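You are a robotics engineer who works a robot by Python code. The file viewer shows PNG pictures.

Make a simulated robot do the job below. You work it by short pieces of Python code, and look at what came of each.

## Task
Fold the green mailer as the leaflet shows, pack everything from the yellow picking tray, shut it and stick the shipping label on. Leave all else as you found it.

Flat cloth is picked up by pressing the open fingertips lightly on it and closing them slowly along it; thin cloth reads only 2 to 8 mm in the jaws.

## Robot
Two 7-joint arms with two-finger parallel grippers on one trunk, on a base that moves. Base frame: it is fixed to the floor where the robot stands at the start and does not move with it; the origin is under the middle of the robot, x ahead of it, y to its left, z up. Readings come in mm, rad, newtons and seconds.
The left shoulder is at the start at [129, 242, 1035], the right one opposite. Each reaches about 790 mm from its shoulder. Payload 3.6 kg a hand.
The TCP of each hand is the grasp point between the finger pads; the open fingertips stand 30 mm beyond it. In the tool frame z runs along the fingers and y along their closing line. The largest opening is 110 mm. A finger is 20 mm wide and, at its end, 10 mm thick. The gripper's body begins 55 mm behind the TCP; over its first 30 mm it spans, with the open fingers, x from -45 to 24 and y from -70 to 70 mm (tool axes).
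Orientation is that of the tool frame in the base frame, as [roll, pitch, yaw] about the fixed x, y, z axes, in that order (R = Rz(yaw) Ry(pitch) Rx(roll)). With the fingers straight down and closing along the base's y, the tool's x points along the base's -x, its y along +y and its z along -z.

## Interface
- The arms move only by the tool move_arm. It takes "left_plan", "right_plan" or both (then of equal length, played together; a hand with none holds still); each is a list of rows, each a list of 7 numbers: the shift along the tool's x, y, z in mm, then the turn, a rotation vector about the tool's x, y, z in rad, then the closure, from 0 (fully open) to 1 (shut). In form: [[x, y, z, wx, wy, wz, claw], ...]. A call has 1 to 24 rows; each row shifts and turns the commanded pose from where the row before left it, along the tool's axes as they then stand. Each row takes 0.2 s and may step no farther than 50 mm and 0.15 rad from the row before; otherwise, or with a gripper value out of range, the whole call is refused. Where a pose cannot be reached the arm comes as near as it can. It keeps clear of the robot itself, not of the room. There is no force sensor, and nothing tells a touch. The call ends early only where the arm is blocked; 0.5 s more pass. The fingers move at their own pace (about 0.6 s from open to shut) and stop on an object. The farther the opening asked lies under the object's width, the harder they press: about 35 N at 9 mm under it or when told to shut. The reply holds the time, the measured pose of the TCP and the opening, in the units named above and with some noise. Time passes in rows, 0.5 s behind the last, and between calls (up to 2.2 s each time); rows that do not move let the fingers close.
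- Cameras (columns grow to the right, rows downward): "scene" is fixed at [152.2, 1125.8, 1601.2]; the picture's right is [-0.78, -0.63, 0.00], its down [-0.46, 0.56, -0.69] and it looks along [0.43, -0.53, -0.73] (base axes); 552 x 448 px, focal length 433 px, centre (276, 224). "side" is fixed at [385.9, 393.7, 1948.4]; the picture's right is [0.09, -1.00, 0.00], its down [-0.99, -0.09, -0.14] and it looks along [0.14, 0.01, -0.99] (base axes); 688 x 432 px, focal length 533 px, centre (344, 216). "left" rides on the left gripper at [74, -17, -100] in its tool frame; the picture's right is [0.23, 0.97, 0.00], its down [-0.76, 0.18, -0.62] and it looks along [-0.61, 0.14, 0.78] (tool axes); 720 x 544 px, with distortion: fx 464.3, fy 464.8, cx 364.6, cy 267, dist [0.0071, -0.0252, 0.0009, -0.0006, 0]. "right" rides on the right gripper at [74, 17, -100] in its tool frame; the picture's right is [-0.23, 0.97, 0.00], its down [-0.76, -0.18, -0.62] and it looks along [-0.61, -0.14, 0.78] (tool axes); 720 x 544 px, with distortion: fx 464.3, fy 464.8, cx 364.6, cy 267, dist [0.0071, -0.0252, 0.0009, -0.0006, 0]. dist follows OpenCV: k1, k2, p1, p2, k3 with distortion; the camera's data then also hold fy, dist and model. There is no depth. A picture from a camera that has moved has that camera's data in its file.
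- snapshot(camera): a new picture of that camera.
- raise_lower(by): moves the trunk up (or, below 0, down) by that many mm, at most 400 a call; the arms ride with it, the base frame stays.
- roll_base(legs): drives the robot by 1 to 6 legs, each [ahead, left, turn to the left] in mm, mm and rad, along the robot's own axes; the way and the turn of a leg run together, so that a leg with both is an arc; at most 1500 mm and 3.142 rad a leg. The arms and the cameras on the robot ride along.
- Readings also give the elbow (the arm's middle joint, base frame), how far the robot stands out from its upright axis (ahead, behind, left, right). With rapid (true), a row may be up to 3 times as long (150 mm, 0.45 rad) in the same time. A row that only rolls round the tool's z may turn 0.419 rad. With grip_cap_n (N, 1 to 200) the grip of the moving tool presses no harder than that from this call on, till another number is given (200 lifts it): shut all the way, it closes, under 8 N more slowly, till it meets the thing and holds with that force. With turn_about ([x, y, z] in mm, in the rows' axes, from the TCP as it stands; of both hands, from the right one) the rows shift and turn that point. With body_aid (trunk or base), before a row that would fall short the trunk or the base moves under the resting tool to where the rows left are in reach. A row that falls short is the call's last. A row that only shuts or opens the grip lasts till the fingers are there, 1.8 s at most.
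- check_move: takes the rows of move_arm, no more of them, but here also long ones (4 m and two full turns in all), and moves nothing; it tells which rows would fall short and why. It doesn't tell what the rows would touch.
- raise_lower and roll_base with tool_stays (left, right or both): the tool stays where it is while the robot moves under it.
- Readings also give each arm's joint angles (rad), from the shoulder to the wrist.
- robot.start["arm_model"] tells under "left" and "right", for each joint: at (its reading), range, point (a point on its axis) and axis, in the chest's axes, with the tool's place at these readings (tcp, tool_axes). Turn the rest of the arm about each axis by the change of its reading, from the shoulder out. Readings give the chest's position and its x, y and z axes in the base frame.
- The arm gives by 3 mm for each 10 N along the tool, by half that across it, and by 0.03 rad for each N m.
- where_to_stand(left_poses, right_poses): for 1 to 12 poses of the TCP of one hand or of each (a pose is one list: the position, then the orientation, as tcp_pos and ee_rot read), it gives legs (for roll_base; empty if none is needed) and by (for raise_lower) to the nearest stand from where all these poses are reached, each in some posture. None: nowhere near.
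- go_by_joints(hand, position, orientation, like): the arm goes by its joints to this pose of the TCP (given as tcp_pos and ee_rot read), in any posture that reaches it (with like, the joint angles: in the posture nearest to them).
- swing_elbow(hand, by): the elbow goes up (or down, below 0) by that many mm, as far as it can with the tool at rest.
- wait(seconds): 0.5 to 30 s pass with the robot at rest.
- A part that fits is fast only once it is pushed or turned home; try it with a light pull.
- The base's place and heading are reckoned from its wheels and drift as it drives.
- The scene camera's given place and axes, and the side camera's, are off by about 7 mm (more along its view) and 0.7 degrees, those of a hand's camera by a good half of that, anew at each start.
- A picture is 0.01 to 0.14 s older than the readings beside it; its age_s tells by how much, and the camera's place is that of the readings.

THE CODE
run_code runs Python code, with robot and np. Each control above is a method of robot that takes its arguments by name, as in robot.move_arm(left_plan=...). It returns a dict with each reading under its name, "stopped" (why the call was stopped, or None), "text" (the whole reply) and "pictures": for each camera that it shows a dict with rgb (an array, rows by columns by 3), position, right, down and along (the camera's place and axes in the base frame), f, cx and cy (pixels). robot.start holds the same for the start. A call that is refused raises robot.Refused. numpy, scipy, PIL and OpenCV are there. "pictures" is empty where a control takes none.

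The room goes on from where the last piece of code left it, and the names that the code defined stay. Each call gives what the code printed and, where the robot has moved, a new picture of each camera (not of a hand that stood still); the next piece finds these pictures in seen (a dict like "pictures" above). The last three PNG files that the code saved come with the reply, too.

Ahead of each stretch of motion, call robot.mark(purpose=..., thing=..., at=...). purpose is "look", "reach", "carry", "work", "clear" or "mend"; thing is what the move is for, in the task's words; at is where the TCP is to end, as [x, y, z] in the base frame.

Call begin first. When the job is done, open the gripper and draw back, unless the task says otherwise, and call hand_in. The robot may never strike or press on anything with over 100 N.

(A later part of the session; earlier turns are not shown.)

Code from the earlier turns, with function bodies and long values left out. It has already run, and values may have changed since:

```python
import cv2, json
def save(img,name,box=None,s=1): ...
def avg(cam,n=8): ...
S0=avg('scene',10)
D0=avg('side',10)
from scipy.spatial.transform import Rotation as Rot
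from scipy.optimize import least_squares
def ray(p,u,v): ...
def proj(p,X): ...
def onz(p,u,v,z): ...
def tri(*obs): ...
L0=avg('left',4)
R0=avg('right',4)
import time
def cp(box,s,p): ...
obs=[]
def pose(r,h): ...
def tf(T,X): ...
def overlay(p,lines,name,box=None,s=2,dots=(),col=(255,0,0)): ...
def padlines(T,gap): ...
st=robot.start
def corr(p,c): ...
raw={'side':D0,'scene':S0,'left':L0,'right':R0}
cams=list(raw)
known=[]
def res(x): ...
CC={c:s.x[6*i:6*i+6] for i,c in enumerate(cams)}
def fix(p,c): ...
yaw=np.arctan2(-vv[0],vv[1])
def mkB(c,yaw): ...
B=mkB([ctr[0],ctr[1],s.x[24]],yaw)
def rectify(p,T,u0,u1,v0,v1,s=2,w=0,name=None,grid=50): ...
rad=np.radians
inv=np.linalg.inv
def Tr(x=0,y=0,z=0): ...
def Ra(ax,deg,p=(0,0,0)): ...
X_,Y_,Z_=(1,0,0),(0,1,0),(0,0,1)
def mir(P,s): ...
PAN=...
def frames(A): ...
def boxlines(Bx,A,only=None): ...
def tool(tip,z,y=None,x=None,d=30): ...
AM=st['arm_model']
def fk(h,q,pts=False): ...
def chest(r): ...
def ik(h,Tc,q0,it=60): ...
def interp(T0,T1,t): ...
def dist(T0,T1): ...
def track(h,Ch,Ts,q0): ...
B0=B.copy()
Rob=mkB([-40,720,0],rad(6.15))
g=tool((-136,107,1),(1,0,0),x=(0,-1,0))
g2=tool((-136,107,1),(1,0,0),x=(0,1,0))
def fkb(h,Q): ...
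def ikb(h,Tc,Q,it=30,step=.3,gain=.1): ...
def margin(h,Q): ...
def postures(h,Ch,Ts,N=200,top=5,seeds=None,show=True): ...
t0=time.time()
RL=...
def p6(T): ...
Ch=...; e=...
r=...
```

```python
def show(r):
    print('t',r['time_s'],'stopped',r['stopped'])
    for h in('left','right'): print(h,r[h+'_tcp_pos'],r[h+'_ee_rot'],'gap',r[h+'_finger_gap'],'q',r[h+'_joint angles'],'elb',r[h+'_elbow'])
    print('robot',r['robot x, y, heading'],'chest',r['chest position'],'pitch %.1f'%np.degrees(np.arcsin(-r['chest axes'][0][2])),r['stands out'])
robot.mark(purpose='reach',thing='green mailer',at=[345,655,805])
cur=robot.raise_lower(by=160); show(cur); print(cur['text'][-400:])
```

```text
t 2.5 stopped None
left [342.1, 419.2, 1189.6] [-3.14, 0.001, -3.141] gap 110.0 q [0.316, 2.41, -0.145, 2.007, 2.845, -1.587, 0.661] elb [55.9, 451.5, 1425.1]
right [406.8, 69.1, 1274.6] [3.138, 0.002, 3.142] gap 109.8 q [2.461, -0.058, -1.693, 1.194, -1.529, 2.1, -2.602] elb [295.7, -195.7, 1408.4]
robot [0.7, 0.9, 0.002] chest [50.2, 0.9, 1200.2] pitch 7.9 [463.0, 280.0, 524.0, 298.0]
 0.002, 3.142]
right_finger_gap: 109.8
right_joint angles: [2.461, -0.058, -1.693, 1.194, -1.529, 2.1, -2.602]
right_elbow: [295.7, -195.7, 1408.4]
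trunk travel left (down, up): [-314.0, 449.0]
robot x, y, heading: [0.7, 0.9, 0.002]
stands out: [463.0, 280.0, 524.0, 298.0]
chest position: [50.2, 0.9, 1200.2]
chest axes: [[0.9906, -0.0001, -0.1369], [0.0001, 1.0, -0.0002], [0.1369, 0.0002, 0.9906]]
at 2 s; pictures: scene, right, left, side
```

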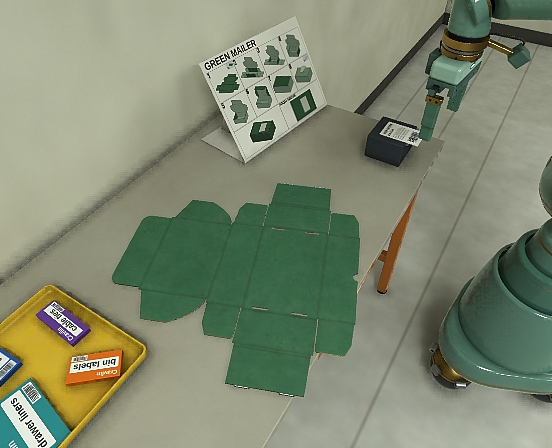

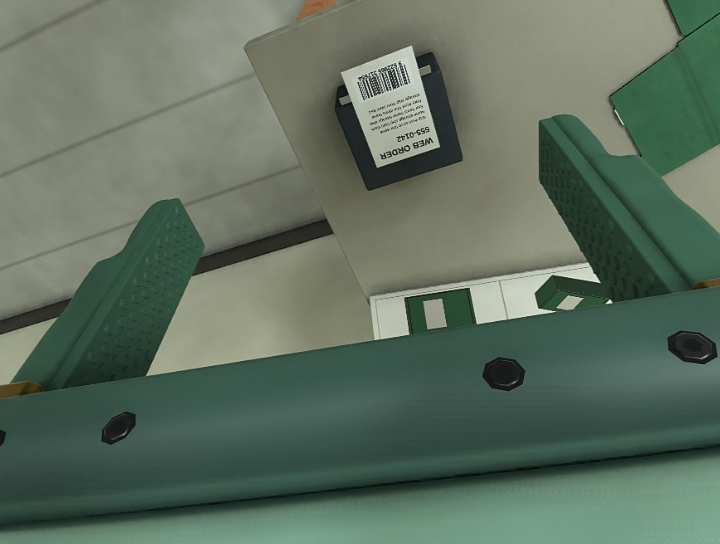

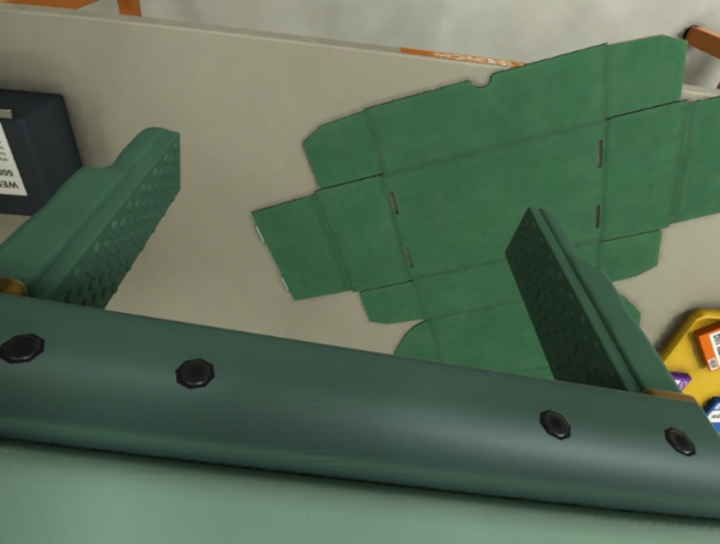

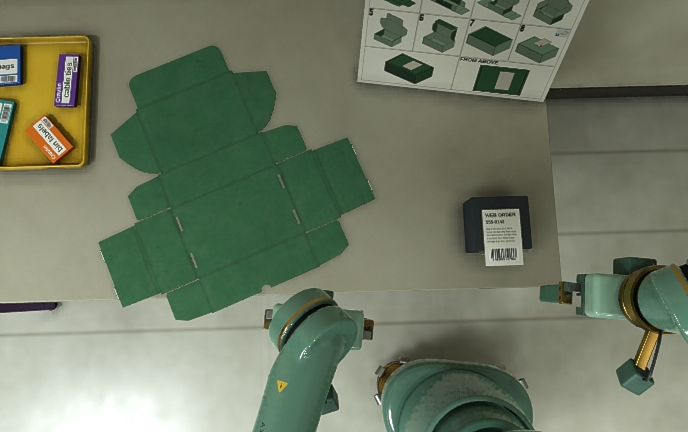

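```python
SEEN1={k:dict(v) for k,v in seen.items()}
from scipy.ndimage import map_coordinates
def green(img):
    f=img.astype(float); return (f[...,1]-f[...,0])/(f.sum(2)/3+20)
def silh(p,Bx,A,s=2):
    h,w=p['rgb'].shape[:2]; m=np.zeros((h*s,w*s),np.uint8); Fr=frames(A)
    for k,(a,b,P) in PAN.items():
        L=tf(Bx@Fr[k],[(u,v,0) for u,v in P])
        if ((L-p['position'])@p['along']).min()<20: continue
        cv2.fillPoly(m,[np.round(np.clip((proj(p,L)+.5)*s-.5,-9000,9000)*8).astype(np.int32)],1,8,3)
    return m
def edge_obs(p,Bx,A,rng=4,step=8,only=None):
    G=green(p['rgb']); Y=p['rgb'].astype(float); m=silh(p,Bx,A); Fr=frames(A); h,w=G.shape; out=[]
    for k,(a,b,P) in PAN.items():
        if only and k not in only: continue
        for p0,p1 in zip(P,P[1:]+P[:1]):
            p0=np.r_[p0,0.];p1=np.r_[p1,0.]; Ln=np.linalg.norm(p1-p0)
            if Ln<24 or (k[0]=='d' and Ln<50): continue
            for t in np.linspace(4/Ln,1-4/Ln,int(Ln/step)+1):
                X=p0+(p1-p0)*t; Wd=tf(Bx@Fr[k],[X,X+(p1-p0)/Ln])
                if ((Wd-p['position'])@p['along']).min()<40: continue
                q=proj(p,Wd); d=q[1]-q[0]
                if np.linalg.norm(d)<.08: continue
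                d/=np.linalg.norm(d); n=np.array([d[1],-d[0]]); q=q[0]
                if not(rng+4<q[0]<w-rng-4 and rng+4<q[1]<h-rng-4): continue
                f=lambda c:m[int((q[1]+c*n[1]+.5)*2),int((q[0]+c*n[0]+.5)*2)]
                if f(1.5) and not f(-1.5): n=-n
                if f(1.5) or f(3.5) or not f(-1.5): continue
                ss=np.arange(-rng-2,rng+2.01,.25); xy=q+ss[:,None]*n; gv=map_coordinates(G,[xy[:,1],xy[:,0]],order=1)
                if gv[:6].mean()<.33 or abs(gv[-6:].mean())>.1: continue
                ch=np.stack([map_coordinates(Y[...,c],[xy[:,1],xy[:,0]],order=1) for c in(0,1)]); gg=ch[1]-ch[0]
                th=(gg[:6].mean()+gg[-6:].mean())/2; i=np.where((gg[:-1]>th)&(gg[1:]<=th))[0]
                if len(i)!=1: continue
                i=i[0]; out.append((k,X,q+n*(ss[i]+.25*(gg[i]-th)/(gg[i]-gg[i+1])),n))
    return out
views=[('side',D0),('scene',S0),('left',L0),('right',R0),('left',SEEN1['left']),('right',SEEN1['right'])]
x=np.r_[np.concatenate([CC[c] for c in cams]),B0[:3,3],yaw,1.0,np.zeros(4)]
lab=[(c,k,uv) for c,k,uv in obs if k[0]=='l' and len(k)==2]
for it in range(2):
    Bx=mkB(x[24:27],x[27]); EO=[edge_obs(corr(p,x[6*cams.index(c):][:6]),Bx,{}) for c,p in views]; print([len(e) for e in EO])
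    EO=[(np.array([o[1] for o in e]),np.array([o[2] for o in e]),np.array([o[3] for o in e])) for e in EO]
    def res(x):
        Bx=mkB(x[24:27],x[27]); r=[]; C={c:corr(raw[c],x[6*i:6*i+6]) for i,c in enumerate(cams)}
        for (c,p),(X,q,n) in zip(views,EO):
            i=cams.index(c); r+=list((((proj(corr(p,x[6*i:6*i+6]),tf(Bx,X*x[28]))-q)*n).sum(1)+x[29+i])/1.2)
        for c,Xk,uv,s_ in known: r+=list((proj(C[c],Xk)[0]-uv)/s_)
        for k in('l1','l2','l3','l4'):
            ob=[(C[c],*uv) for c,kk,uv in lab if kk==k]; Xl=tri(*ob)[0]
            for p,u,v in ob: r+=list((proj(p,Xl)[0]-(u,v))/.6)
        for i,c in enumerate(cams):
            f=c in('side','scene'); r+=list(x[6*i:6*i+3]/(np.array([4,4,8]) if f else np.array([3,3,4])))+list(x[6*i+3:6*i+6]/np.radians(.45 if f else .27))
        return np.array(r+list(x[29:]/.5))
    s=least_squares(res,x,x_scale='jac',loss='soft_l1'); x=s.x
    print(x[24:27],np.degrees(x[27]).round(2),round(x[28],4),x[29:],s.cost,np.sqrt(np.diag(inv(s.jac.T@s.jac)))[24:27])
CC={c:x[6*i:6*i+6] for i,c in enumerate(cams)}
for c in cams: print(c,CC[c][:3],np.degrees(CC[c][3:]).round(2).tolist())
B0=mkB(x[24:27],x[27])
overlay(fix(SEEN1['left'],'left'),boxlines(B0,{}),'a.png',(230,20,720,380),2.8)
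save(SEEN1['right']['rgb'],'b.png',(360,260,630,345),5)
CH0=inv(mkB([.7,.9,0],.002))@chest(cur)
for (rx,ry,hd) in [(-40,720,6),(0,720,6),(20,660,15),(40,560,25)]:
    Ch=mkB([rx,ry,0],rad(hd))@CH0; print('=====',rx,ry,hd)
    for nm,gg in(('camright',g),('camleft',g2)):
        print('right',nm); postures('right',Ch,[B0@gg@Tr(z=-45),B0@gg]+[B0@Ra(Y_,a,(-80.5,0,0))@gg for a in(30,60,90,125,90)],top=2)
    for sx in(1,-1):
        print('left',sx)
        e=tool((122,160,0),(-.5,-.866,0),x=(sx,0,0))
        postures('left',Ch,[B0@RL@e@Tr(z=-60),B0@RL@e]+[B0@Ra((0,-1,0),a,(80.5,0,0))@e for a in(45,90,125,90)],top=2)
```

```text
[254, 254, 67, 14, 139, 37]
[520.3 627.2 800.4] 28.67 1.0009 [0.1 0.4 0.1 0.4] 55.014171283475584 [1.  1.1 1.1]
[254, 251, 66, 14, 149, 35]
[520.2 627.6 800.4] 28.67 1.0015 [0.1 0.4 0.1 0.4] 46.61431478707018 [1.1 1.1 1.1]
side [2.4 1.3 2.4] [-0.06, 0.41, 0.17]
scene [-2.3  0.4 -7.6] [0.21, 0.29, 0.47]
left [ 2.2  4.2 -0.6] [0.64, 0.23, -0.09]
right [4.5 2.  4.1] [-0.34, -0.2, -0.11]
===== -40 720 6
right camright
 mg 0.18 err 0.000 jump 0.28 [0.27, 0.8, -1.52, 1.87, -1.28, -1.31, 0.91] -> [1.3, 0.46, -1.47, 1.81, 1.82, -1.92, -0.02] elb [106. 288. 961.] [ 333.  402. 1085.]
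 mg 0.15 err 0.000 jump 0.56 [-0.59, -0.14, -0.0, 1.87, -1.15, 0.7, -1.0] -> [1.25, 0.46, -1.41, 1.81, 1.82, -1.98, -0.0] elb [-133.  511.  947.] [ 328.  403. 1073.]
right camleft
 mg 0.02 err 0.047 jump 0.40 [0.23, 0.8, -1.48, 1.87, 1.12, 1.28, 0.19] -> [0.81, 0.25, -0.84, 1.81, 2.68, 2.74, -2.14] elb [ 99. 288. 960.] [264. 451. 968.]
 mg 0.02 err 0.047 jump 0.45 [-0.58, -0.05, -0.07, 1.87, 2.49, -0.61, -0.77] -> [0.81, 0.25, -0.84, 1.81, 2.68, 2.74, -2.14] elb [-131.  485.  944.] [264. 451. 968.]
left 1
first pose unreachable 0.1050582324332015
left -1
first pose unreachable 0.08414104392942193
===== 0 720 6
right camright
 mg 0.09 err 0.000 jump 0.23 [0.7, 0.67, -2.21, 1.89, -0.79, -1.95, 1.15] -> [1.38, 0.48, -1.6, 1.96, 1.8, -1.83, 0.1] elb [233. 324. 969.] [ 378.  396. 1103.]
 mg 0.09 err 0.000 jump 0.25 [0.02, 0.78, -1.33, 1.89, -1.46, -1.23, 0.89] -> [1.26, 0.48, -1.47, 1.96, 1.81, -1.98, 0.13] elb [ 93. 286. 957.] [ 367.  396. 1074.]
right camleft
 mg 0.02 err 0.000 jump 0.34 [0.19, 0.8, -1.54, 1.89, -1.32, -1.38, -2.23] -> [0.91, 0.38, -1.07, 1.96, 1.89, -2.49, -2.87] elb [126. 286. 959.] [320. 418. 993.]
 mg 0.02 err 0.119 jump 0.36 [-0.03, 0.77, -1.27, 1.89, 0.98, 1.19, 0.23] -> [0.78, 0.3, -0.92, 1.96, 2.71, 2.77, -2.02] elb [ 82. 287. 956.] [297. 436. 965.]
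left 1
 mg 0.16 err 0.000 jump 0.19 [1.17, 0.2, -0.92, 0.19, -1.55, 2.03, -1.01] -> [0.63, 0.55, -0.82, 1.64, -2.02, 0.83, -0.95] elb [ 313. 1033. 1053.] [ 176. 1125.  962.]
 mg 0.16 err 0.000 jump 0.21 [1.24, 0.21, -1.77, 0.19, -0.69, 1.97, -1.06] -> [1.36, 0.68, -1.9, 1.64, -0.65, 0.08, -1.35] elb [ 313. 1034. 1053.] [ 265. 1166. 1100.]
left -1
 mg 0.16 err 0.000 jump 0.20 [1.18, 0.21, -1.14, 0.19, -1.32, 2.0, 2.12] -> [0.61, 0.53, -0.79, 1.64, -2.04, 0.85, 2.18] elb [ 313. 1034. 1053.] [ 174. 1122.  958.]
 mg 0.16 err 0.000 jump 0.20 [1.13, 0.1, 0.21, 0.19, 1.91, -2.19, 0.45] -> [0.36, 0.07, -0.17, 1.64, 1.4, -1.48, -0.58] elb [ 313. 1033. 1053.] [138. 993. 900.]
===== 20 660 15
right camright
 mg 0.07 err 0.000 jump 0.23 [0.59, 0.53, -2.18, 1.86, -0.56, -2.25, 1.21] -> [1.28, 0.48, -1.52, 2.03, 1.8, -1.95, 0.35] elb [288. 339. 937.] [ 434.  396. 1079.]
 mg 0.02 err 0.138 jump 0.23 [0.53, 0.56, -2.11, 1.86, 0.97, 2.15, 2.78] -> [0.77, 0.32, -0.96, 2.03, 2.71, 2.79, 1.33] elb [275. 327. 936.] [356. 420. 964.]
right camleft
 mg 0.07 err 0.000 jump 0.23 [0.54, 0.56, -2.12, 1.86, -0.65, -2.17, -1.99] -> [0.98, 0.43, -1.2, 2.03, 1.86, -2.36, -2.68] elb [278. 330. 936.] [ 396.  401. 1010.]
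 mg 0.06 err 0.000 jump 0.30 [-0.26, 0.58, -1.09, 1.86, -1.61, -1.21, -2.34] -> [0.98, 0.43, -1.19, 2.03, 1.87, -2.37, -2.68] elb [ 97. 275. 939.] [ 395.  402. 1009.]
left 1
first pose unreachable 0.0864140743931936
left -1
first pose unreachable 0.09279457597844526
===== 40 560 25
right camright
 mg 0.02 err 0.099 jump 0.24 [0.36, 0.35, -1.89, 1.72, 0.95, 2.21, 2.61] -> [0.81, 0.22, -1.0, 1.93, 2.67, 2.79, 1.52] elb [291. 320. 901.] [408. 416. 964.]
 mg 0.02 err 0.250 jump 1.06 [0.42, 0.33, -1.97, 1.72, -0.49, -2.33, 1.13] -> [1.09, 0.34, -1.31, 1.93, 1.84, -2.25, 0.63] elb [304. 333. 903.] [ 465.  406. 1028.]
right camleft
 mg 0.21 err 0.000 jump 0.22 [0.42, 0.33, -1.96, 1.72, -0.51, -2.31, -2.02] -> [1.06, 0.33, -1.27, 1.93, 1.84, -2.3, -2.5] elb [303. 331. 903.] [ 460.  406. 1020.]
 mg 0.06 err 0.000 jump 0.27 [-0.17, 0.34, -1.22, 1.72, -1.43, -1.46, -2.43] -> [1.05, 0.33, -1.27, 1.93, 1.84, -2.3, -2.5] elb [163. 263. 906.] [ 459.  406. 1019.]
left 1
first pose unreachable 0.23010447834504588
left -1
first pose unreachable 0.22202407330210816
at 2 s; pictures: a.png, b.png
```

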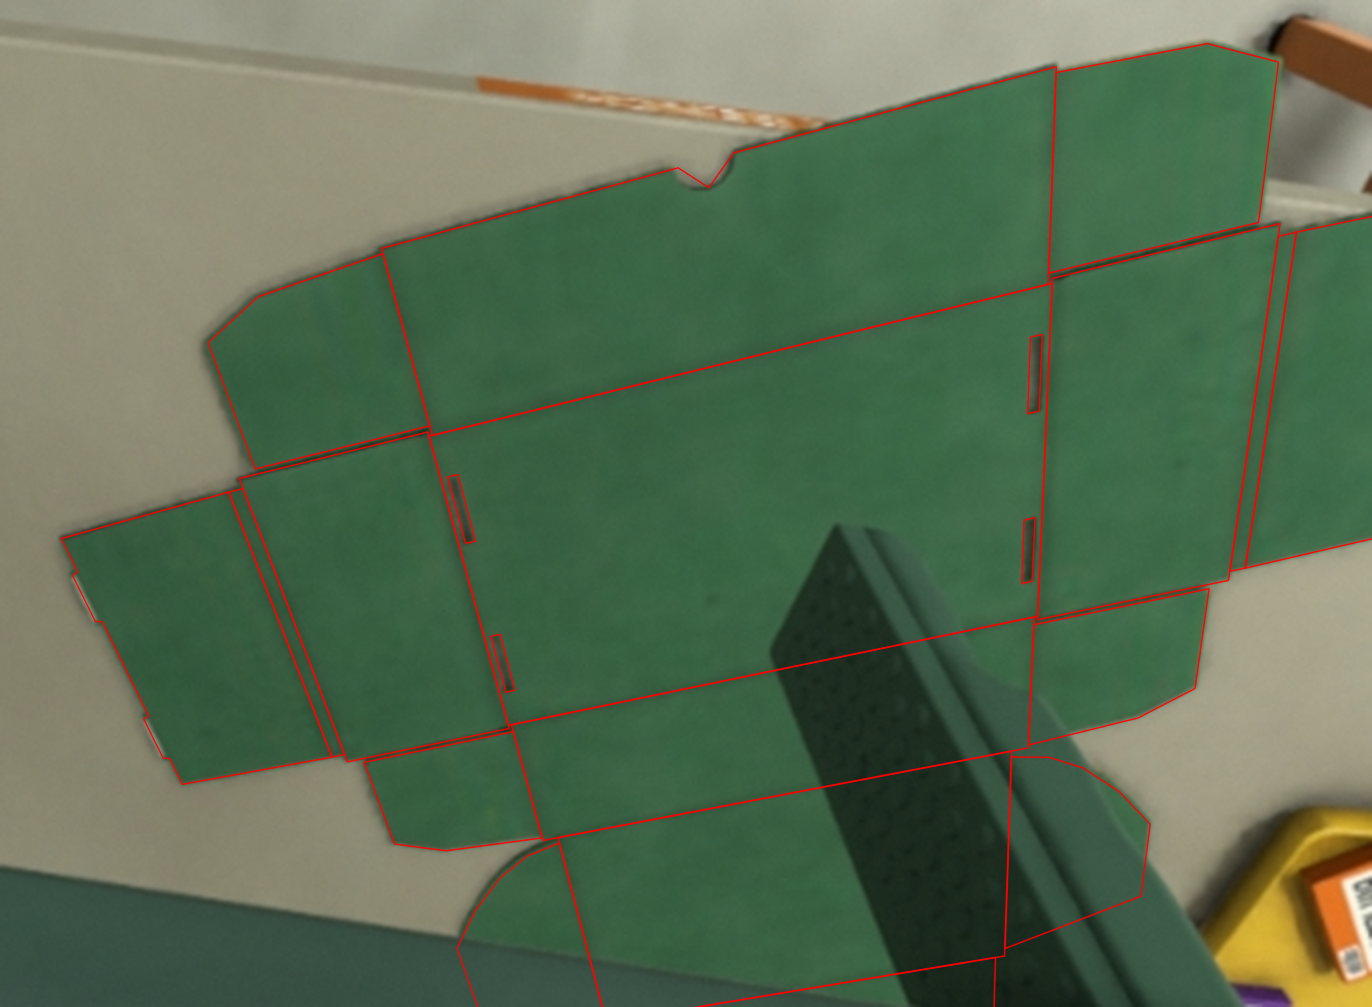

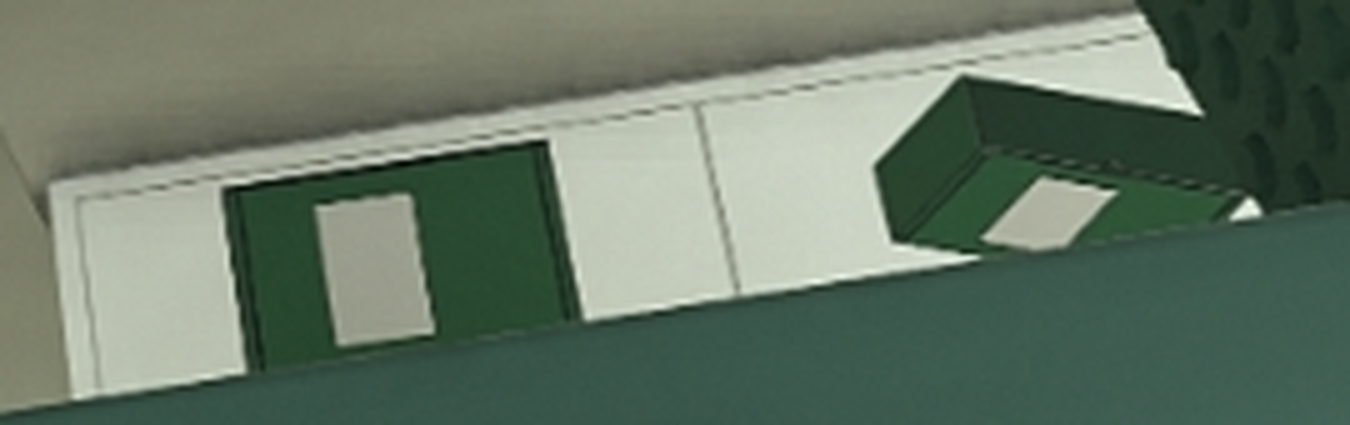

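```python
robot.mark(purpose='reach',thing='green mailer',at=[345,655,805])
cur=robot.roll_base(legs=[[57,717,0.105]]); show(cur)
```

```text
t 7.5 stopped None
left [294.2, 1175.9, 1192.4] [-3.14, 0.004, -3.015] gap 110.0 q [0.316, 2.41, -0.145, 2.005, 2.845, -1.588, 0.66] elb [5.9, 1172.9, 1428.6]
right [405.2, 835.4, 1275.0] [3.139, 0.001, -3.014] gap 109.8 q [2.461, -0.059, -1.695, 1.19, -1.529, 2.1, -2.606] elb [328.3, 561.3, 1407.3]
robot [9.0, 718.0, 0.127] chest [58.4, 724.0, 1199.4] pitch 7.8 [462.0, 295.0, 524.0, 298.0]
at 8 s; pictures: scene, right, left, side
```

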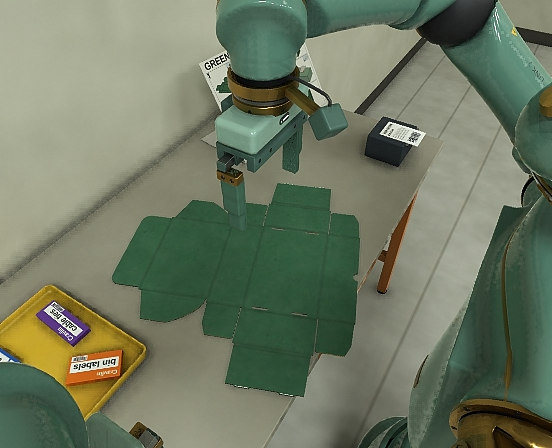

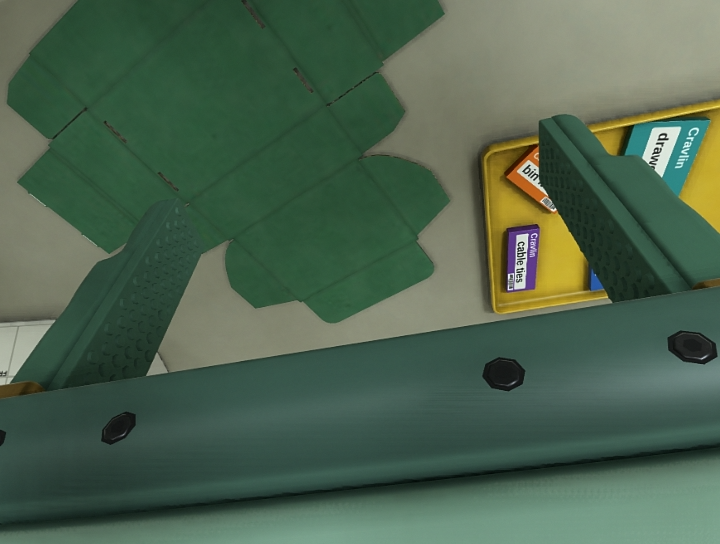

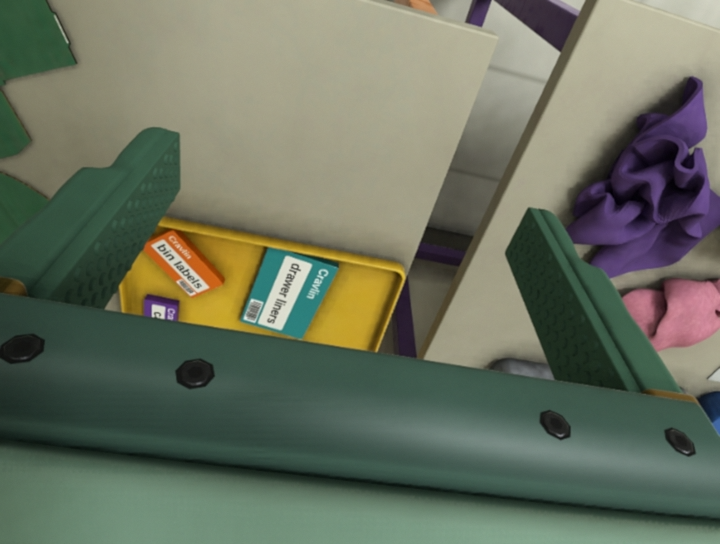

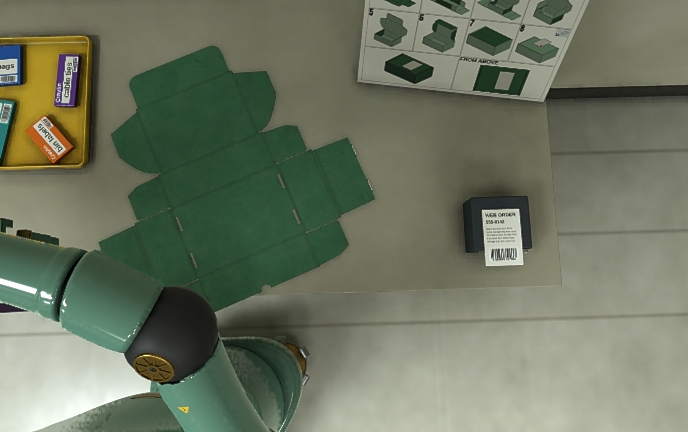

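```python
Dr=np.eye(4)
def cam(p,c,D=None):
    q=corr(p,CC[c])
    if c in('left','right'):
        D=Dr if D is None else D
        q['position']=tf(D,q['position'])
        for k in('right','down','along'): q[k]=D[:3,:3]@q[k]
    return q
SEEN2={k:dict(v) for k,v in seen.items()}
def mkD(x): return Tr(x[0],x[1],x[3])@Ra(Z_,x[2],(400,700,0))
x=np.zeros(4)
for it,rg_ in enumerate((12,5,3)):
    vs=[('right',SEEN2['right']),('left',SEEN2['left'])]
    EO=[edge_obs(cam(p,c,mkD(x)),B0,{},rg_) for c,p in vs]; print([len(e) for e in EO])
    def res(x):
        r=[]
        for (c,p),e in zip(vs,EO):
            if e: r+=list(((proj(cam(p,c,mkD(x)),tf(B0,np.array([o[1] for o in e])))-np.array([o[2] for o in e]))*np.array([o[3] for o in e])).sum(1)+.3)
        return np.array(r)
    s=least_squares(res,x,loss='soft_l1',f_scale=.7); x=s.x; print(x.round(2).tolist(),np.sqrt(np.mean(s.fun**2)))
overlay(cam(SEEN2['right'],'right',mkD(x)),boxlines(B0,{}),'a.png',(0,0,720,340),2)
overlay(cam(SEEN2['left'],'left',mkD(x)),boxlines(B0,{}),'b.png',(0,0,420,360),3)
xD=x
```

```text
[155, 17]
[1.62, -2.97, 0.32, -4.63] 1.1568438762096092
[167, 21]
[1.67, -3.06, 0.34, -4.62] 1.031147631033096
[173, 16]
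[1.69, -2.86, 0.32, -4.83] 0.7255697244268235
at 8 s; pictures: a.png, b.png
```

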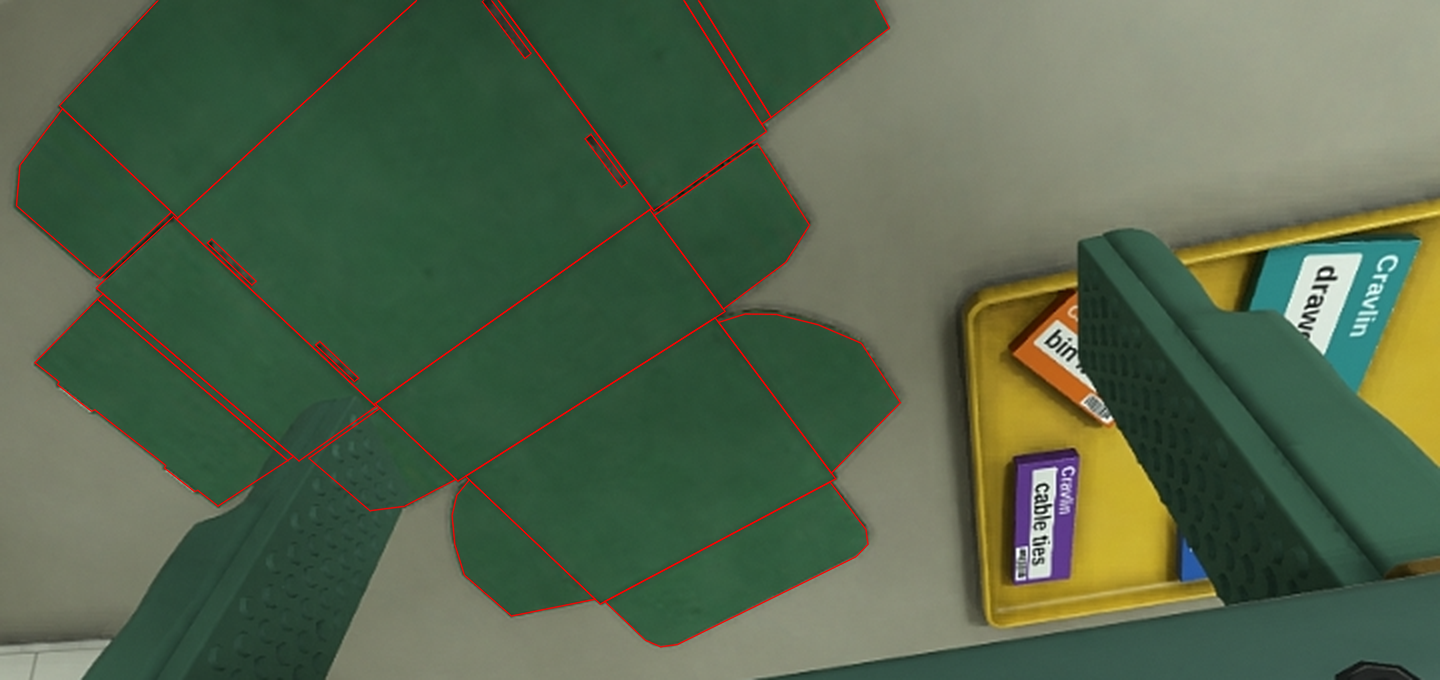

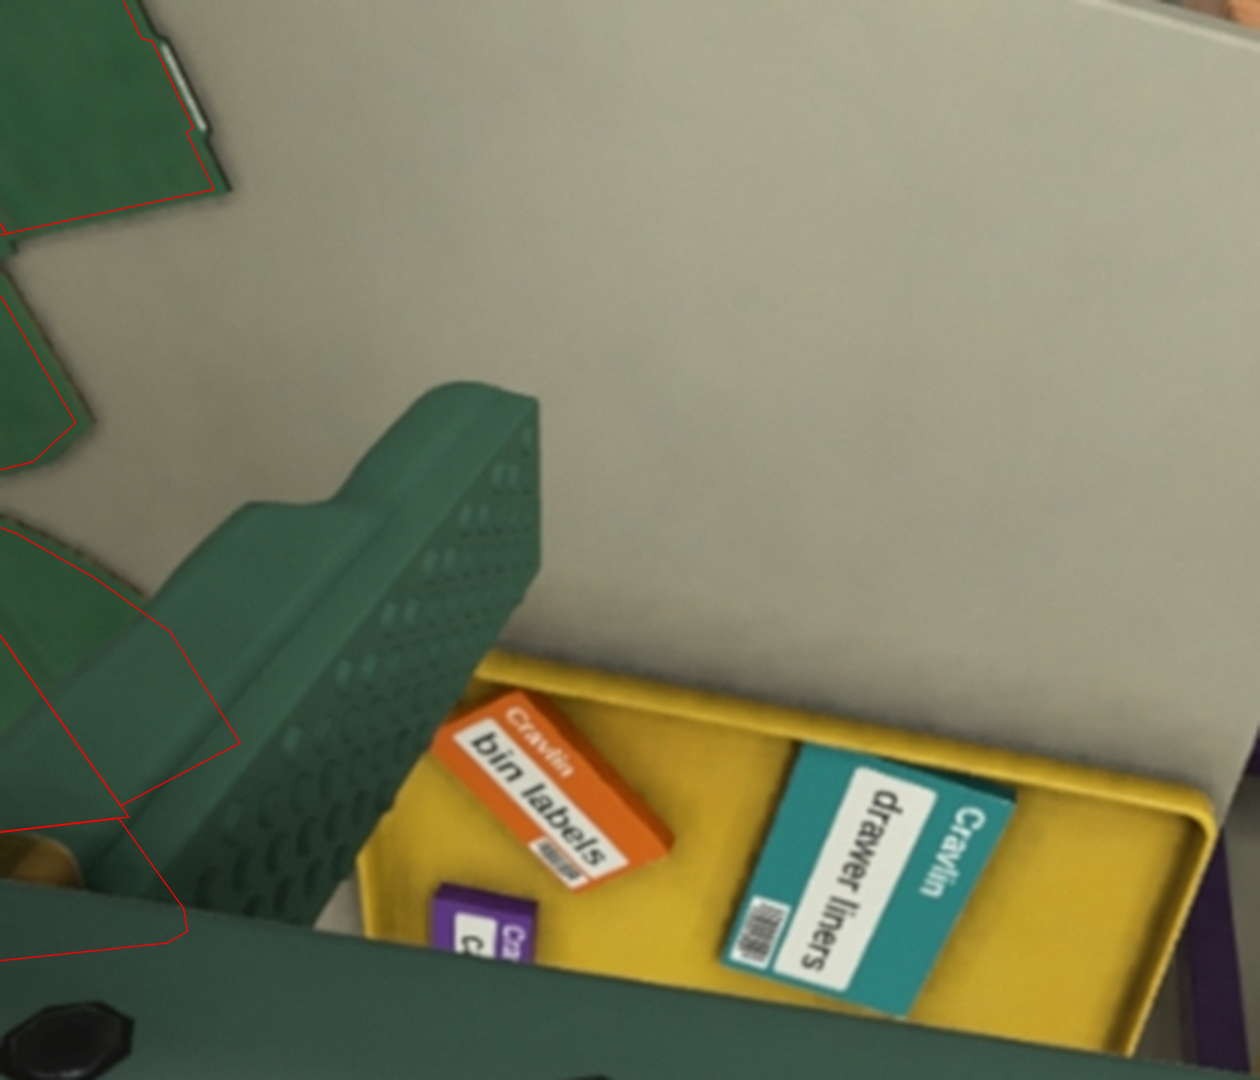

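```python
# views: (camera, picture, drift index or None)
VW=[('side',D0,0),('scene',S0,0),('left',L0,0),('right',R0,0),('left',SEEN1['left'],0),('right',SEEN1['right'],0),('left',SEEN2['left'],1),('right',SEEN2['right'],1)]
def ba(VW,x0=None,fs=.002):
    nv=len(VW); x=np.r_[np.concatenate([CC[c] for c in cams]),B0[:3,3],np.arctan2(B0[1,0],B0[0,0]),1.0,np.zeros(4),xD[:3],np.zeros(4),np.zeros(6*nv)] if x0 is None else x0
    def vc(x,j):
        c,p,di=VW[j]; i=cams.index(c); q=corr(p,x[6*i:6*i+6]); q['f']=p['f']*(1+x[36+i]); 
        if 'fy' in p: q['fy']=p['fy']*(1+x[36+i])
        if c in('left','right'): q=corr(q,x[40+6*j:46+6*j])
        if di:
            D=mkD(np.r_[x[33:36],0]); q['position']=tf(D,q['position'])
            for k in('right','down','along'): q[k]=D[:3,:3]@q[k]
        return q
    for it,rg_ in enumerate((7,4,3)):
        Bx=mkB(x[24:27],x[27]); EO=[edge_obs(vc(x,j),Bx,{},rg_) for j in range(nv)]
        EO=[(np.array([o[1] for o in e]),np.array([o[2] for o in e]),np.array([o[3] for o in e])) for e in EO]
        def res(x,parts=False):
            Bx=mkB(x[24:27],x[27]); r=[]; pr=[]
            C={c:corr(dict(raw[c],f=raw[c]['f']*(1+x[36+i]),fy=raw[c].get('fy',raw[c]['f'])*(1+x[36+i])),x[6*i:6*i+6]) for i,c in enumerate(cams)}
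            for j,(X,q,n) in enumerate(EO):
                if len(X): e=((proj(vc(x,j),tf(Bx,X*x[28]))-q)*n).sum(1)+x[29+cams.index(VW[j][0])]; r+=list(e/1.0); pr.append(round(e.std(),2))
            for c,Xk,uv,s_ in known: r+=list((proj(C[c],Xk)[0]-uv)/s_)
            for k in('l1','l2','l3','l4'):
                ob=[(C[c],*uv) for c,kk,uv in lab if kk==k]; Xl=tri(*ob)[0]
                for p,u,v in ob: r+=list((proj(p,Xl)[0]-(u,v))/.8)
            for i,c in enumerate(cams):
                f=c in('side','scene'); r+=list(x[6*i:6*i+3]/(np.array([4,4,8]) if f else np.array([3,3,4])))+list(x[6*i+3:6*i+6]/np.radians(.45 if f else .27))
            r+=list(x[29:33]/.5)+list(x[36:40]/fs)+list((x[40:].reshape(-1,6)/np.array([.5,.5,.5,.0017,.0017,.0017])).ravel())
            return pr if parts else np.array(r)
        s=least_squares(res,x,x_scale='jac',loss='soft_l1',max_nfev=15); x=s.x
    print([len(e[0]) for e in EO],res(x,True)); print(x[24:27],np.degrees(x[27]).round(2),round(x[28],4),x[29:33],'drift',x[33:36].round(2).tolist(),'f',x[36:40].round(4).tolist(),'cost',s.cost,np.sqrt(np.diag(inv(s.jac.T@s.jac)))[24:27])
    for i,c in enumerate(cams): print(c,x[6*i:6*i+3],np.degrees(x[6*i+3:6*i+6]).round(2).tolist())
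    return x
xa=ba(VW,fs=.0005); xb=ba(VW,fs=.01)
```

```text
[256, 254, 67, 14, 150, 38, 26, 169] [np.float64(0.25), np.float64(0.26), np.float64(0.35), np.float64(0.62), np.float64(0.33), np.float64(0.41), np.float64(0.41), np.float64(0.31)]
[520.7 625.8 805.1] 28.59 0.9964 [0.1 0.2 0.2 0.6] drift [0.62, -6.55, 0.17] f [0.0, -0.0, -0.0002, 0.0001] cost 55.647587461789044 [1.  1.1 1.4]
side [2.4 1.2 3.9] [-0.04, 0.44, 0.26]
scene [-0.5 -0.7 -2.4] [0.33, 0.26, 0.64]
left [ 3.2  2.9 -1. ] [0.19, -0.11, 0.01]
right [4.  1.6 4.5] [-0.48, -0.02, 0.03]
[255, 254, 68, 14, 150, 37, 26, 168] [np.float64(0.25), np.float64(0.26), np.float64(0.35), np.float64(0.65), np.float64(0.32), np.float64(0.43), np.float64(0.39), np.float64(0.27)]
[520.3 625.7 805. ] 28.65 0.9973 [0.1 0.2 0.3 0.5] drift [-0.65, -5.84, 0.17] f [0.0015, -0.0017, -0.0071, 0.0031] cost 51.85094693191426 [1.1 1.1 1.6]
side [2.9 1.8 1.8] [-0.02, 0.42, 0.21]
scene [ 0.4 -0.7 -1.4] [0.33, 0.22, 0.6]
left [3.1 2.8 0.6] [0.17, -0.07, -0.05]
right [3.9 1.6 3.6] [-0.51, -0.0, -0.02]
at 8 s; pictures: none, as the robot has not moved
```

```python
x=xa; CC={c:x[6*i:6*i+6] for i,c in enumerate(cams)}; B0=mkB([x[24],x[25],804.8],x[27]); xD=np.r_[x[33:36],0]; Dr=mkD(xD)
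HS=('left','right')
def meas(h,r=None): return Dr@pose(r or cur,h)
CMD={h:meas(h) for h in HS}; CL={'left':0.,'right':0.}
def gap2c(gp): return float(np.clip(1-gp/110,0,1))
def row(T0,T1,c):
    D=inv(T0)@T1; return [float(v) for v in np.r_[D[:3,3],Rot.from_matrix(D[:3,:3]).as_rotvec(),c]]
def plan(segs,v=40,w=.13):
    # segs: list of dicts {left:T,right:T,lg:gap,rg:gap,n:rows,v:..,w:..}
    T=dict(CMD); c=dict(CL); rows={h:[] for h in HS}; Ts={h:[] for h in HS}; used=set()
    for s in segs:
        n=s.get('n',1)
        for h in HS:
            if h in s:
                d,a=dist(T[h],s[h]); n=max(n,int(np.ceil(max(d/s.get('v',v),a/s.get('w',w))-1e-6))); used.add(h)
            if h[0]+'g' in s: used.add(h)
        for h in HS:
            T1=s.get(h,T[h]); c1=gap2c(s[h[0]+'g']) if h[0]+'g' in s else c[h]; Tp=T[h]
            for i in range(n):
                Tn=interp(T[h],T1,(i+1)/n); rows[h].append(row(Tp,Tn,c[h]+(c1-c[h])*(i+1)/n if s.get('ramp') else c1)); Ts[h].append(Tn); Tp=Tn
            T[h]=T1; c[h]=c1
    return rows,Ts,[h for h in HS if h in used]
def err(h):
    D=meas(h); return (D[:3,3]-CMD[h][:3,3]),np.degrees(Rot.from_matrix(D[:3,:3]@CMD[h][:3,:3].T).as_rotvec())
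def brief():
    print('t',cur['time_s'],'stopped:',cur['stopped'],'chest z',cur['chest position'][2])
    for h in HS: print(' ',h,meas(h)[:3,3],'err',*err(h),'gap',cur[h+'_finger_gap'],'q',np.round(cur[h+'_joint angles'],2).tolist(),'elb',np.round(cur[h+'_elbow']))
def go(segs,v=40,w=.13,quiet=False,**kw):
    global cur
    rows,Ts,used=plan(segs,v,w); N=len(rows['left']); k=int(np.ceil(N/24)); m=int(np.ceil(N/k))
    for a in range(0,N,m):
        cur=robot.move_arm(**{h+'_plan':rows[h][a:a+m] for h in used},**kw); b=min(N,a+m)-1
        for h in used: CMD[h]=Ts[h][b]; CL[h]=rows[h][b][6]
        if cur['stopped']:
            print('STOPPED',cur['text'][:600]); brief()
            for h in used: CMD[h]=meas(h)
            return False
    if not quiet: print('rows',N); brief()
    return True
def check(segs):
    T=dict(CMD); rows={h:[] for h in HS}; used=[h for h in HS if any(h in s for s in segs)]
    for s in segs:
        for h in used: T1=s.get(h,T[h]); rows[h].append(row(T[h],T1,CL[h])); T[h]=T1
    r=robot.check_move(**{h+'_plan':rows[h] for h in used}); print(r['text'][:900]); return r
def byj(h,T,like=None):
    global cur
    p=p6(inv(Dr)@T); kw={} if like is None else {'like':[float(a) for a in like]}
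    cur=robot.go_by_joints(hand=h,position=p[:3],orientation=p[3:],**kw); CMD[h]=T if not cur['stopped'] else meas(h); brief()
def CH(): return Dr@chest(cur)
def mark(p,t,T): robot.mark(purpose=p,thing=t,at=[round(float(a),1) for a in (inv(Dr)@T)[:3,3]])
g=tool((-136,107,1),(1,0,0),x=(0,-1,0))
seq=[Tr(z=120)@B0@g@Tr(z=-45),B0@g@Tr(z=-45),B0@g]+[B0@Ra(Y_,a,(-80.5,0,0))@g for a in(30,60,90,125,90)]
o=postures('right',CH(),seq,N=400,top=6)
check([{'right':T} for T in seq]);
```

```text
mg 0.05 err 0.000 jump 0.24 [0.78, 0.8, -2.23, 2.39, -0.78, -1.99, 0.82] -> [1.33, 0.49, -1.55, 2.0, 1.82, -1.9, 0.18] elb [ 262.  288. 1000.] [ 392.  393. 1092.]
 mg 0.05 err 0.000 jump 0.25 [0.03, 0.93, -1.4, 2.39, -1.23, -1.3, 0.49] -> [1.27, 0.49, -1.48, 2.0, 1.83, -1.99, 0.2] elb [123. 245. 988.] [ 385.  393. 1076.]
 mg 0.02 err 0.140 jump 0.32 [0.48, 0.91, -1.89, 2.39, 1.13, 1.66, 2.78] -> [0.8, 0.32, -0.95, 2.0, 2.72, 2.79, 1.18] elb [202. 260. 993.] [317. 428. 968.]
 mg 0.02 err 0.140 jump 0.40 [-0.9, 0.07, -0.23, 2.39, 2.39, -0.31, 2.29] -> [0.8, 0.32, -0.95, 2.0, 2.72, 2.79, 1.18] elb [-141.  432. 1014.] [317. 428. 968.]
 mg 0.02 err 0.570 jump 1.03 [-0.82, 0.33, -0.38, 2.39, 0.49, 0.25, -2.3] -> [1.36, -0.38, -1.56, 0.05, 2.32, -2.31, -0.64] elb [-105.  360. 1002.] [ 351.  655. 1103.]
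 mg 0.02 err 0.570 jump 1.03 [-0.93, -0.07, -0.16, 2.39, -1.23, 0.45, -0.78] -> [1.36, -0.38, -1.56, 0.05, 2.32, -2.31, -0.64] elb [-150.  471. 1021.] [ 351.  655. 1103.]
right hand would fall short: row 1, 2, 3, 4, 5, 6, 7, 8 (row 1: the arm would meet the robot's body; short by 240.0 mm and 1.309 rad; another posture of the arm reaches the last pose; with body_aid the robot looks for a place from which the rows are in reach)
at 8 s; pictures: scene, side
```

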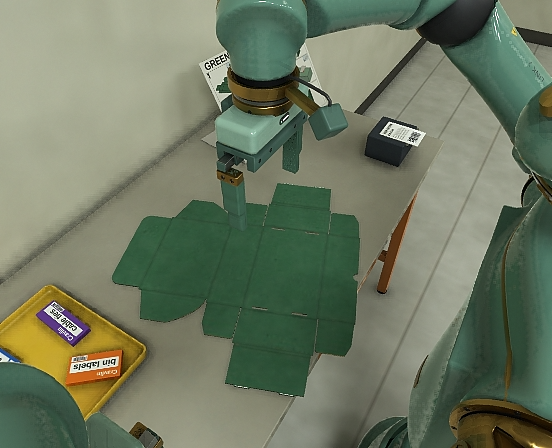

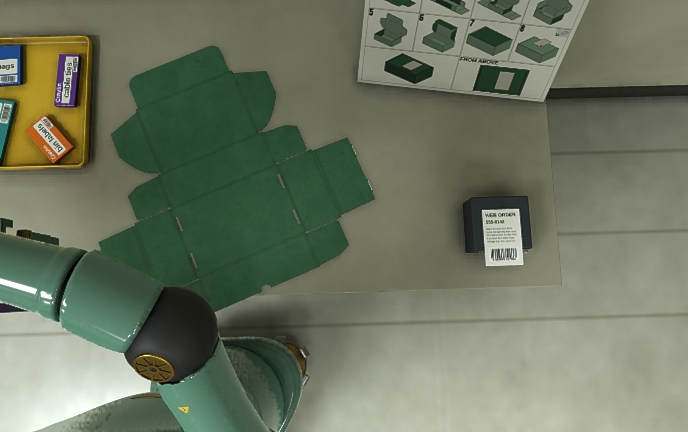

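```python
sk=rad(22)
g=tool((-137.5,111,1),(np.cos(sk),np.sin(sk),0),x=(0,-1,0))
pre=B0@g@Tr(z=-45)
via=Tr(z=130)@B0@Tr(y=-40)@g@Tr(z=-45)
seq=[via,pre,B0@g]+[B0@Ra(Y_,a,(-80.5,0,0))@g for a in(20,40,60,90,125,90)]
o=postures('right',CH(),seq,N=400,top=4); print(o[0].round(2).tolist())
for T in seq[:5]: check([{'right':T}])
via=B0@Tr(z=70)@Ra(Y_,60,(-80.5,0,0))@g@Tr(z=-45)
print(via[:3,3]); check([{'right':via}])
```

```text
mg 0.10 err 0.000 jump 0.23 [-0.73, 0.83, -0.12, 2.36, -0.07, 0.32, -1.28] -> [0.96, 0.62, -1.1, 1.98, 1.85, -1.81, -0.2] elb [  -4.  235. 1035.] [ 334.  346. 1023.]
 mg 0.10 err 0.000 jump 0.30 [-0.6, 1.11, -0.38, 2.36, 0.77, 0.49, -2.15] -> [0.88, 0.59, -1.01, 1.98, 1.85, -1.9, -0.18] elb [  66.  197. 1068.] [ 324.  353. 1007.]
 mg 0.10 err 0.000 jump 0.31 [0.86, 1.34, -2.04, 2.36, -1.5, -1.06, 1.05] -> [1.35, 0.7, -1.58, 1.98, 1.86, -1.37, -0.31] elb [ 202.  191. 1116.] [ 372.  334. 1107.]
 mg 0.10 err 0.000 jump 0.41 [-0.74, 0.55, 0.03, 2.36, -0.98, 0.48, -0.5] -> [1.14, 0.68, -1.33, 1.98, 1.85, -1.59, -0.25] elb [ -54.  293. 1005.] [ 354.  336. 1063.]
[[-0.73, 0.83, -0.12, 2.36, -0.07, 0.32, -1.28], [-0.5, 0.6, -0.42, 1.9, -0.25, 0.6, -1.47], [-0.37, 0.55, -0.5, 1.87, -0.24, 0.48, -1.41], [-0.31, 0.74, -0.58, 2.21, 0.02, -0.2, -1.07], [-0.0, 0.84, -0.71, 2.4, 0.53, -0.86, -0.81], [0.37, 0.76, -0.79, 2.38, 1.12, -1.46, -0.52], [0.87, 0.58, -0.99, 1.98, 1.85, -1.93, -0.17], [1.22, 0.27, -1.33, 1.16, 2.54, -2.25, -0.11], [0.96, 0.62, -1.1, 1.98, 1.85, -1.81, -0.2]]
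right hand would fall short: row 1 (row 1: joint 4 at its end (1 is at the shoulder); short by 237.0 mm and 1.396 rad; another posture of the arm reaches the last pose; with body_aid the robot looks for a place from which the rows are in reach)
right hand would fall short: row 1 (row 1: the arm would meet the robot's body; short by 312.0 mm and 1.501 rad; another posture of the arm reaches the last pose; with body_aid the robot looks for a place from which the rows are in reach)
right hand would fall short: row 1 (row 1: the arm would meet the robot's body; short by 291.0 mm and 1.466 rad; another posture of the arm reaches the last pose; with body_aid the robot looks for a place from which the rows are in reach)
right hand would fall short: row 1 (row 1: the arm would meet the robot's body; short by 230.0 mm and 1.134 rad; another posture of the arm reaches the last pose; with body_aid the robot looks for a place from which the rows are in reach)
right hand would fall short: row 1 (row 1: joint 4 at its end (1 is at the shoulder); short by 177.0 mm and 0.873 rad; another posture of the arm reaches the last pose; with body_aid the robot looks for a place from which the rows are in reach)
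[355.5 630.2 984.9]
right hand would fall short: row 1 (row 1: joint 4, 7 at its end (1 is at the shoulder); short by 95.0 mm and 0.559 rad; the last pose is in reach with the trunk moved by 50.0 mm; with body_aid the robot looks for a place from which the rows are in reach)
at 8 s; pictures: scene, side
```

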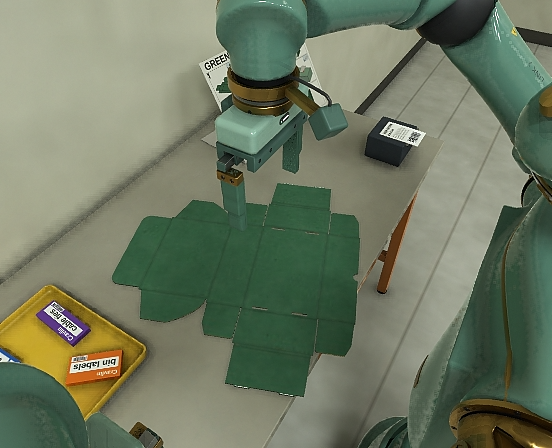

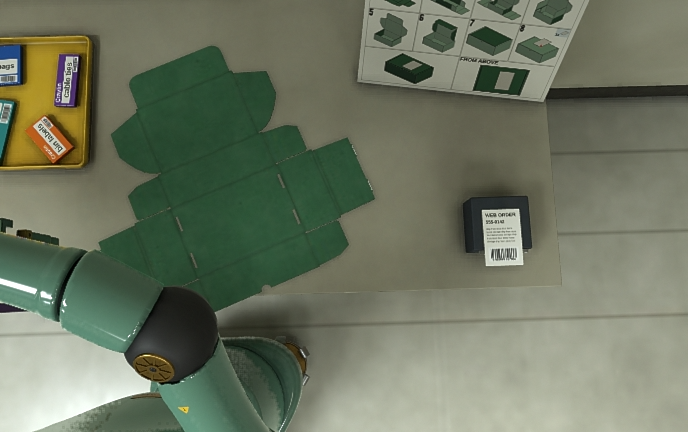

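```python
via=Tr(z=130)@B0@Tr(y=-40)@g@Tr(z=-45)
o=postures('right',CH(),seq,seeds=[[0.6,1.25,-1.75,2.36,-1.5,-1.0,0.9]],top=1); print(o[0].round(2).tolist())
mark('reach','green mailer, front wall',B0@g)
byj('right',via,o[0][0])
check([{'right':T} for T in seq[1:]]);
```

```text
mg 0.10 err 0.000 jump 0.33 [0.54, 1.36, -1.68, 2.36, -1.57, -0.97, 1.04] -> [1.31, 0.7, -1.54, 1.98, 1.85, -1.41, -0.3] elb [ 181.  187. 1110.] [ 369.  334. 1099.]
[[0.54, 1.36, -1.68, 2.36, -1.57, -0.97, 1.04], [0.4, 0.98, -1.7, 1.9, -1.63, -1.13, 1.15], [0.45, 0.9, -1.66, 1.87, -1.58, -1.03, 1.08], [0.52, 1.03, -1.6, 2.21, -0.96, -0.72, 0.52], [0.86, 1.05, -1.7, 2.4, 0.02, -0.83, 0.05], [1.23, 0.94, -1.76, 2.38, 0.86, -0.99, -0.1], [1.52, 0.68, -1.79, 1.98, 1.87, -1.2, -0.36], [1.44, 0.27, -1.74, 1.16, 2.68, -1.92, -0.37], [1.31, 0.7, -1.54, 1.98, 1.85, -1.41, -0.3]]
t 11.4 stopped: None chest z 1198.9
  left [ 293.1 1168.9 1192.4] err [-0.3 -0.1  0. ] [0. 0. 0.] gap 110.0 q [0.32, 2.41, -0.14, 2.0, 2.85, -1.59, 0.66] elb [  10. 1172. 1426.]
  right [317.9 563.8 933.4] err [-0.5 -0.6 -2.4] [ 0.3  0.3 -0.2] gap 109.8 q [0.5, 1.36, -1.65, 2.36, -1.57, -0.96, 1.04] elb [ 176.  194. 1108.]
every row is in reach
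at 11 s; pictures: scene, right, side
```

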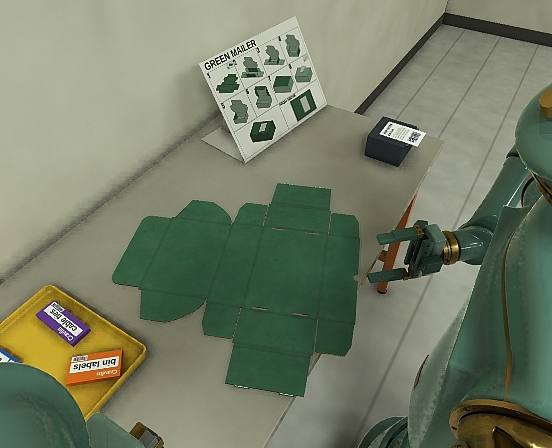

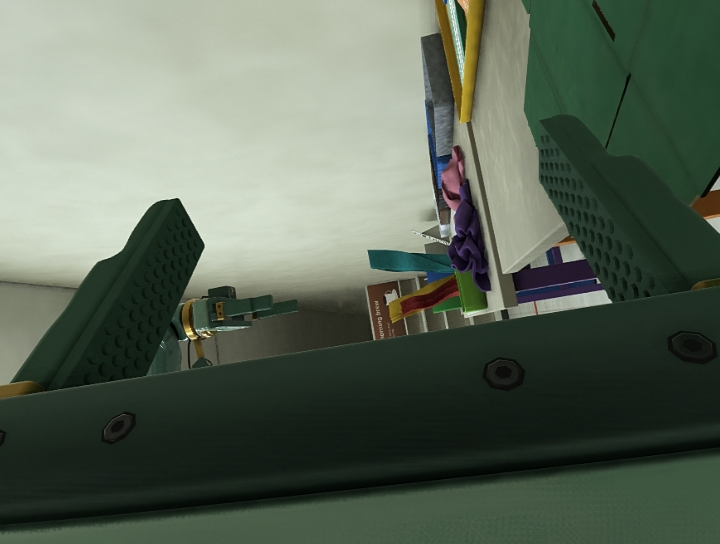

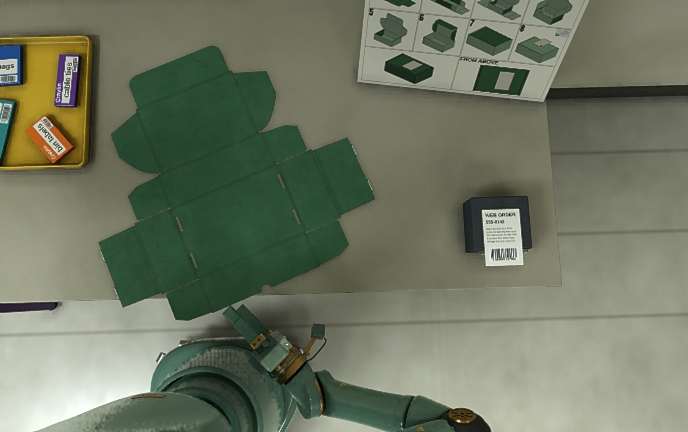

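```python
go([{'right':Tr(z=40)@pre,'rg':36},{'right':pre,'v':20}])
def pic(c): return cam(seen[c],c)
def snap(c): return cam(robot.snapshot(camera=c)['pictures'][c],c)
p=snap('right')
overlay(p,boxlines(B0,{})+padlines(meas('right'),36),'a.png',(150,0,620,400),2.6)
```

```text
rows 5
t 12.8 stopped: None chest z 1198.9
  left [ 293.1 1168.9 1192.5] err [-0.3 -0.1  0.1] [ 0.   0.  -0.1] gap 110.0 q [0.32, 2.41, -0.14, 2.0, 2.85, -1.59, 0.66] elb [  10. 1172. 1426.]
  right [300.6 599.8 804.4] err [ 1.4  0.3 -1.4] [ 0.4 -0.1 -0.2] gap 35.9 q [0.38, 0.98, -1.66, 1.88, -1.65, -1.12, 1.16] elb [ 184.  250. 1003.]
at 13 s; pictures: scene, right, side, a.png
```

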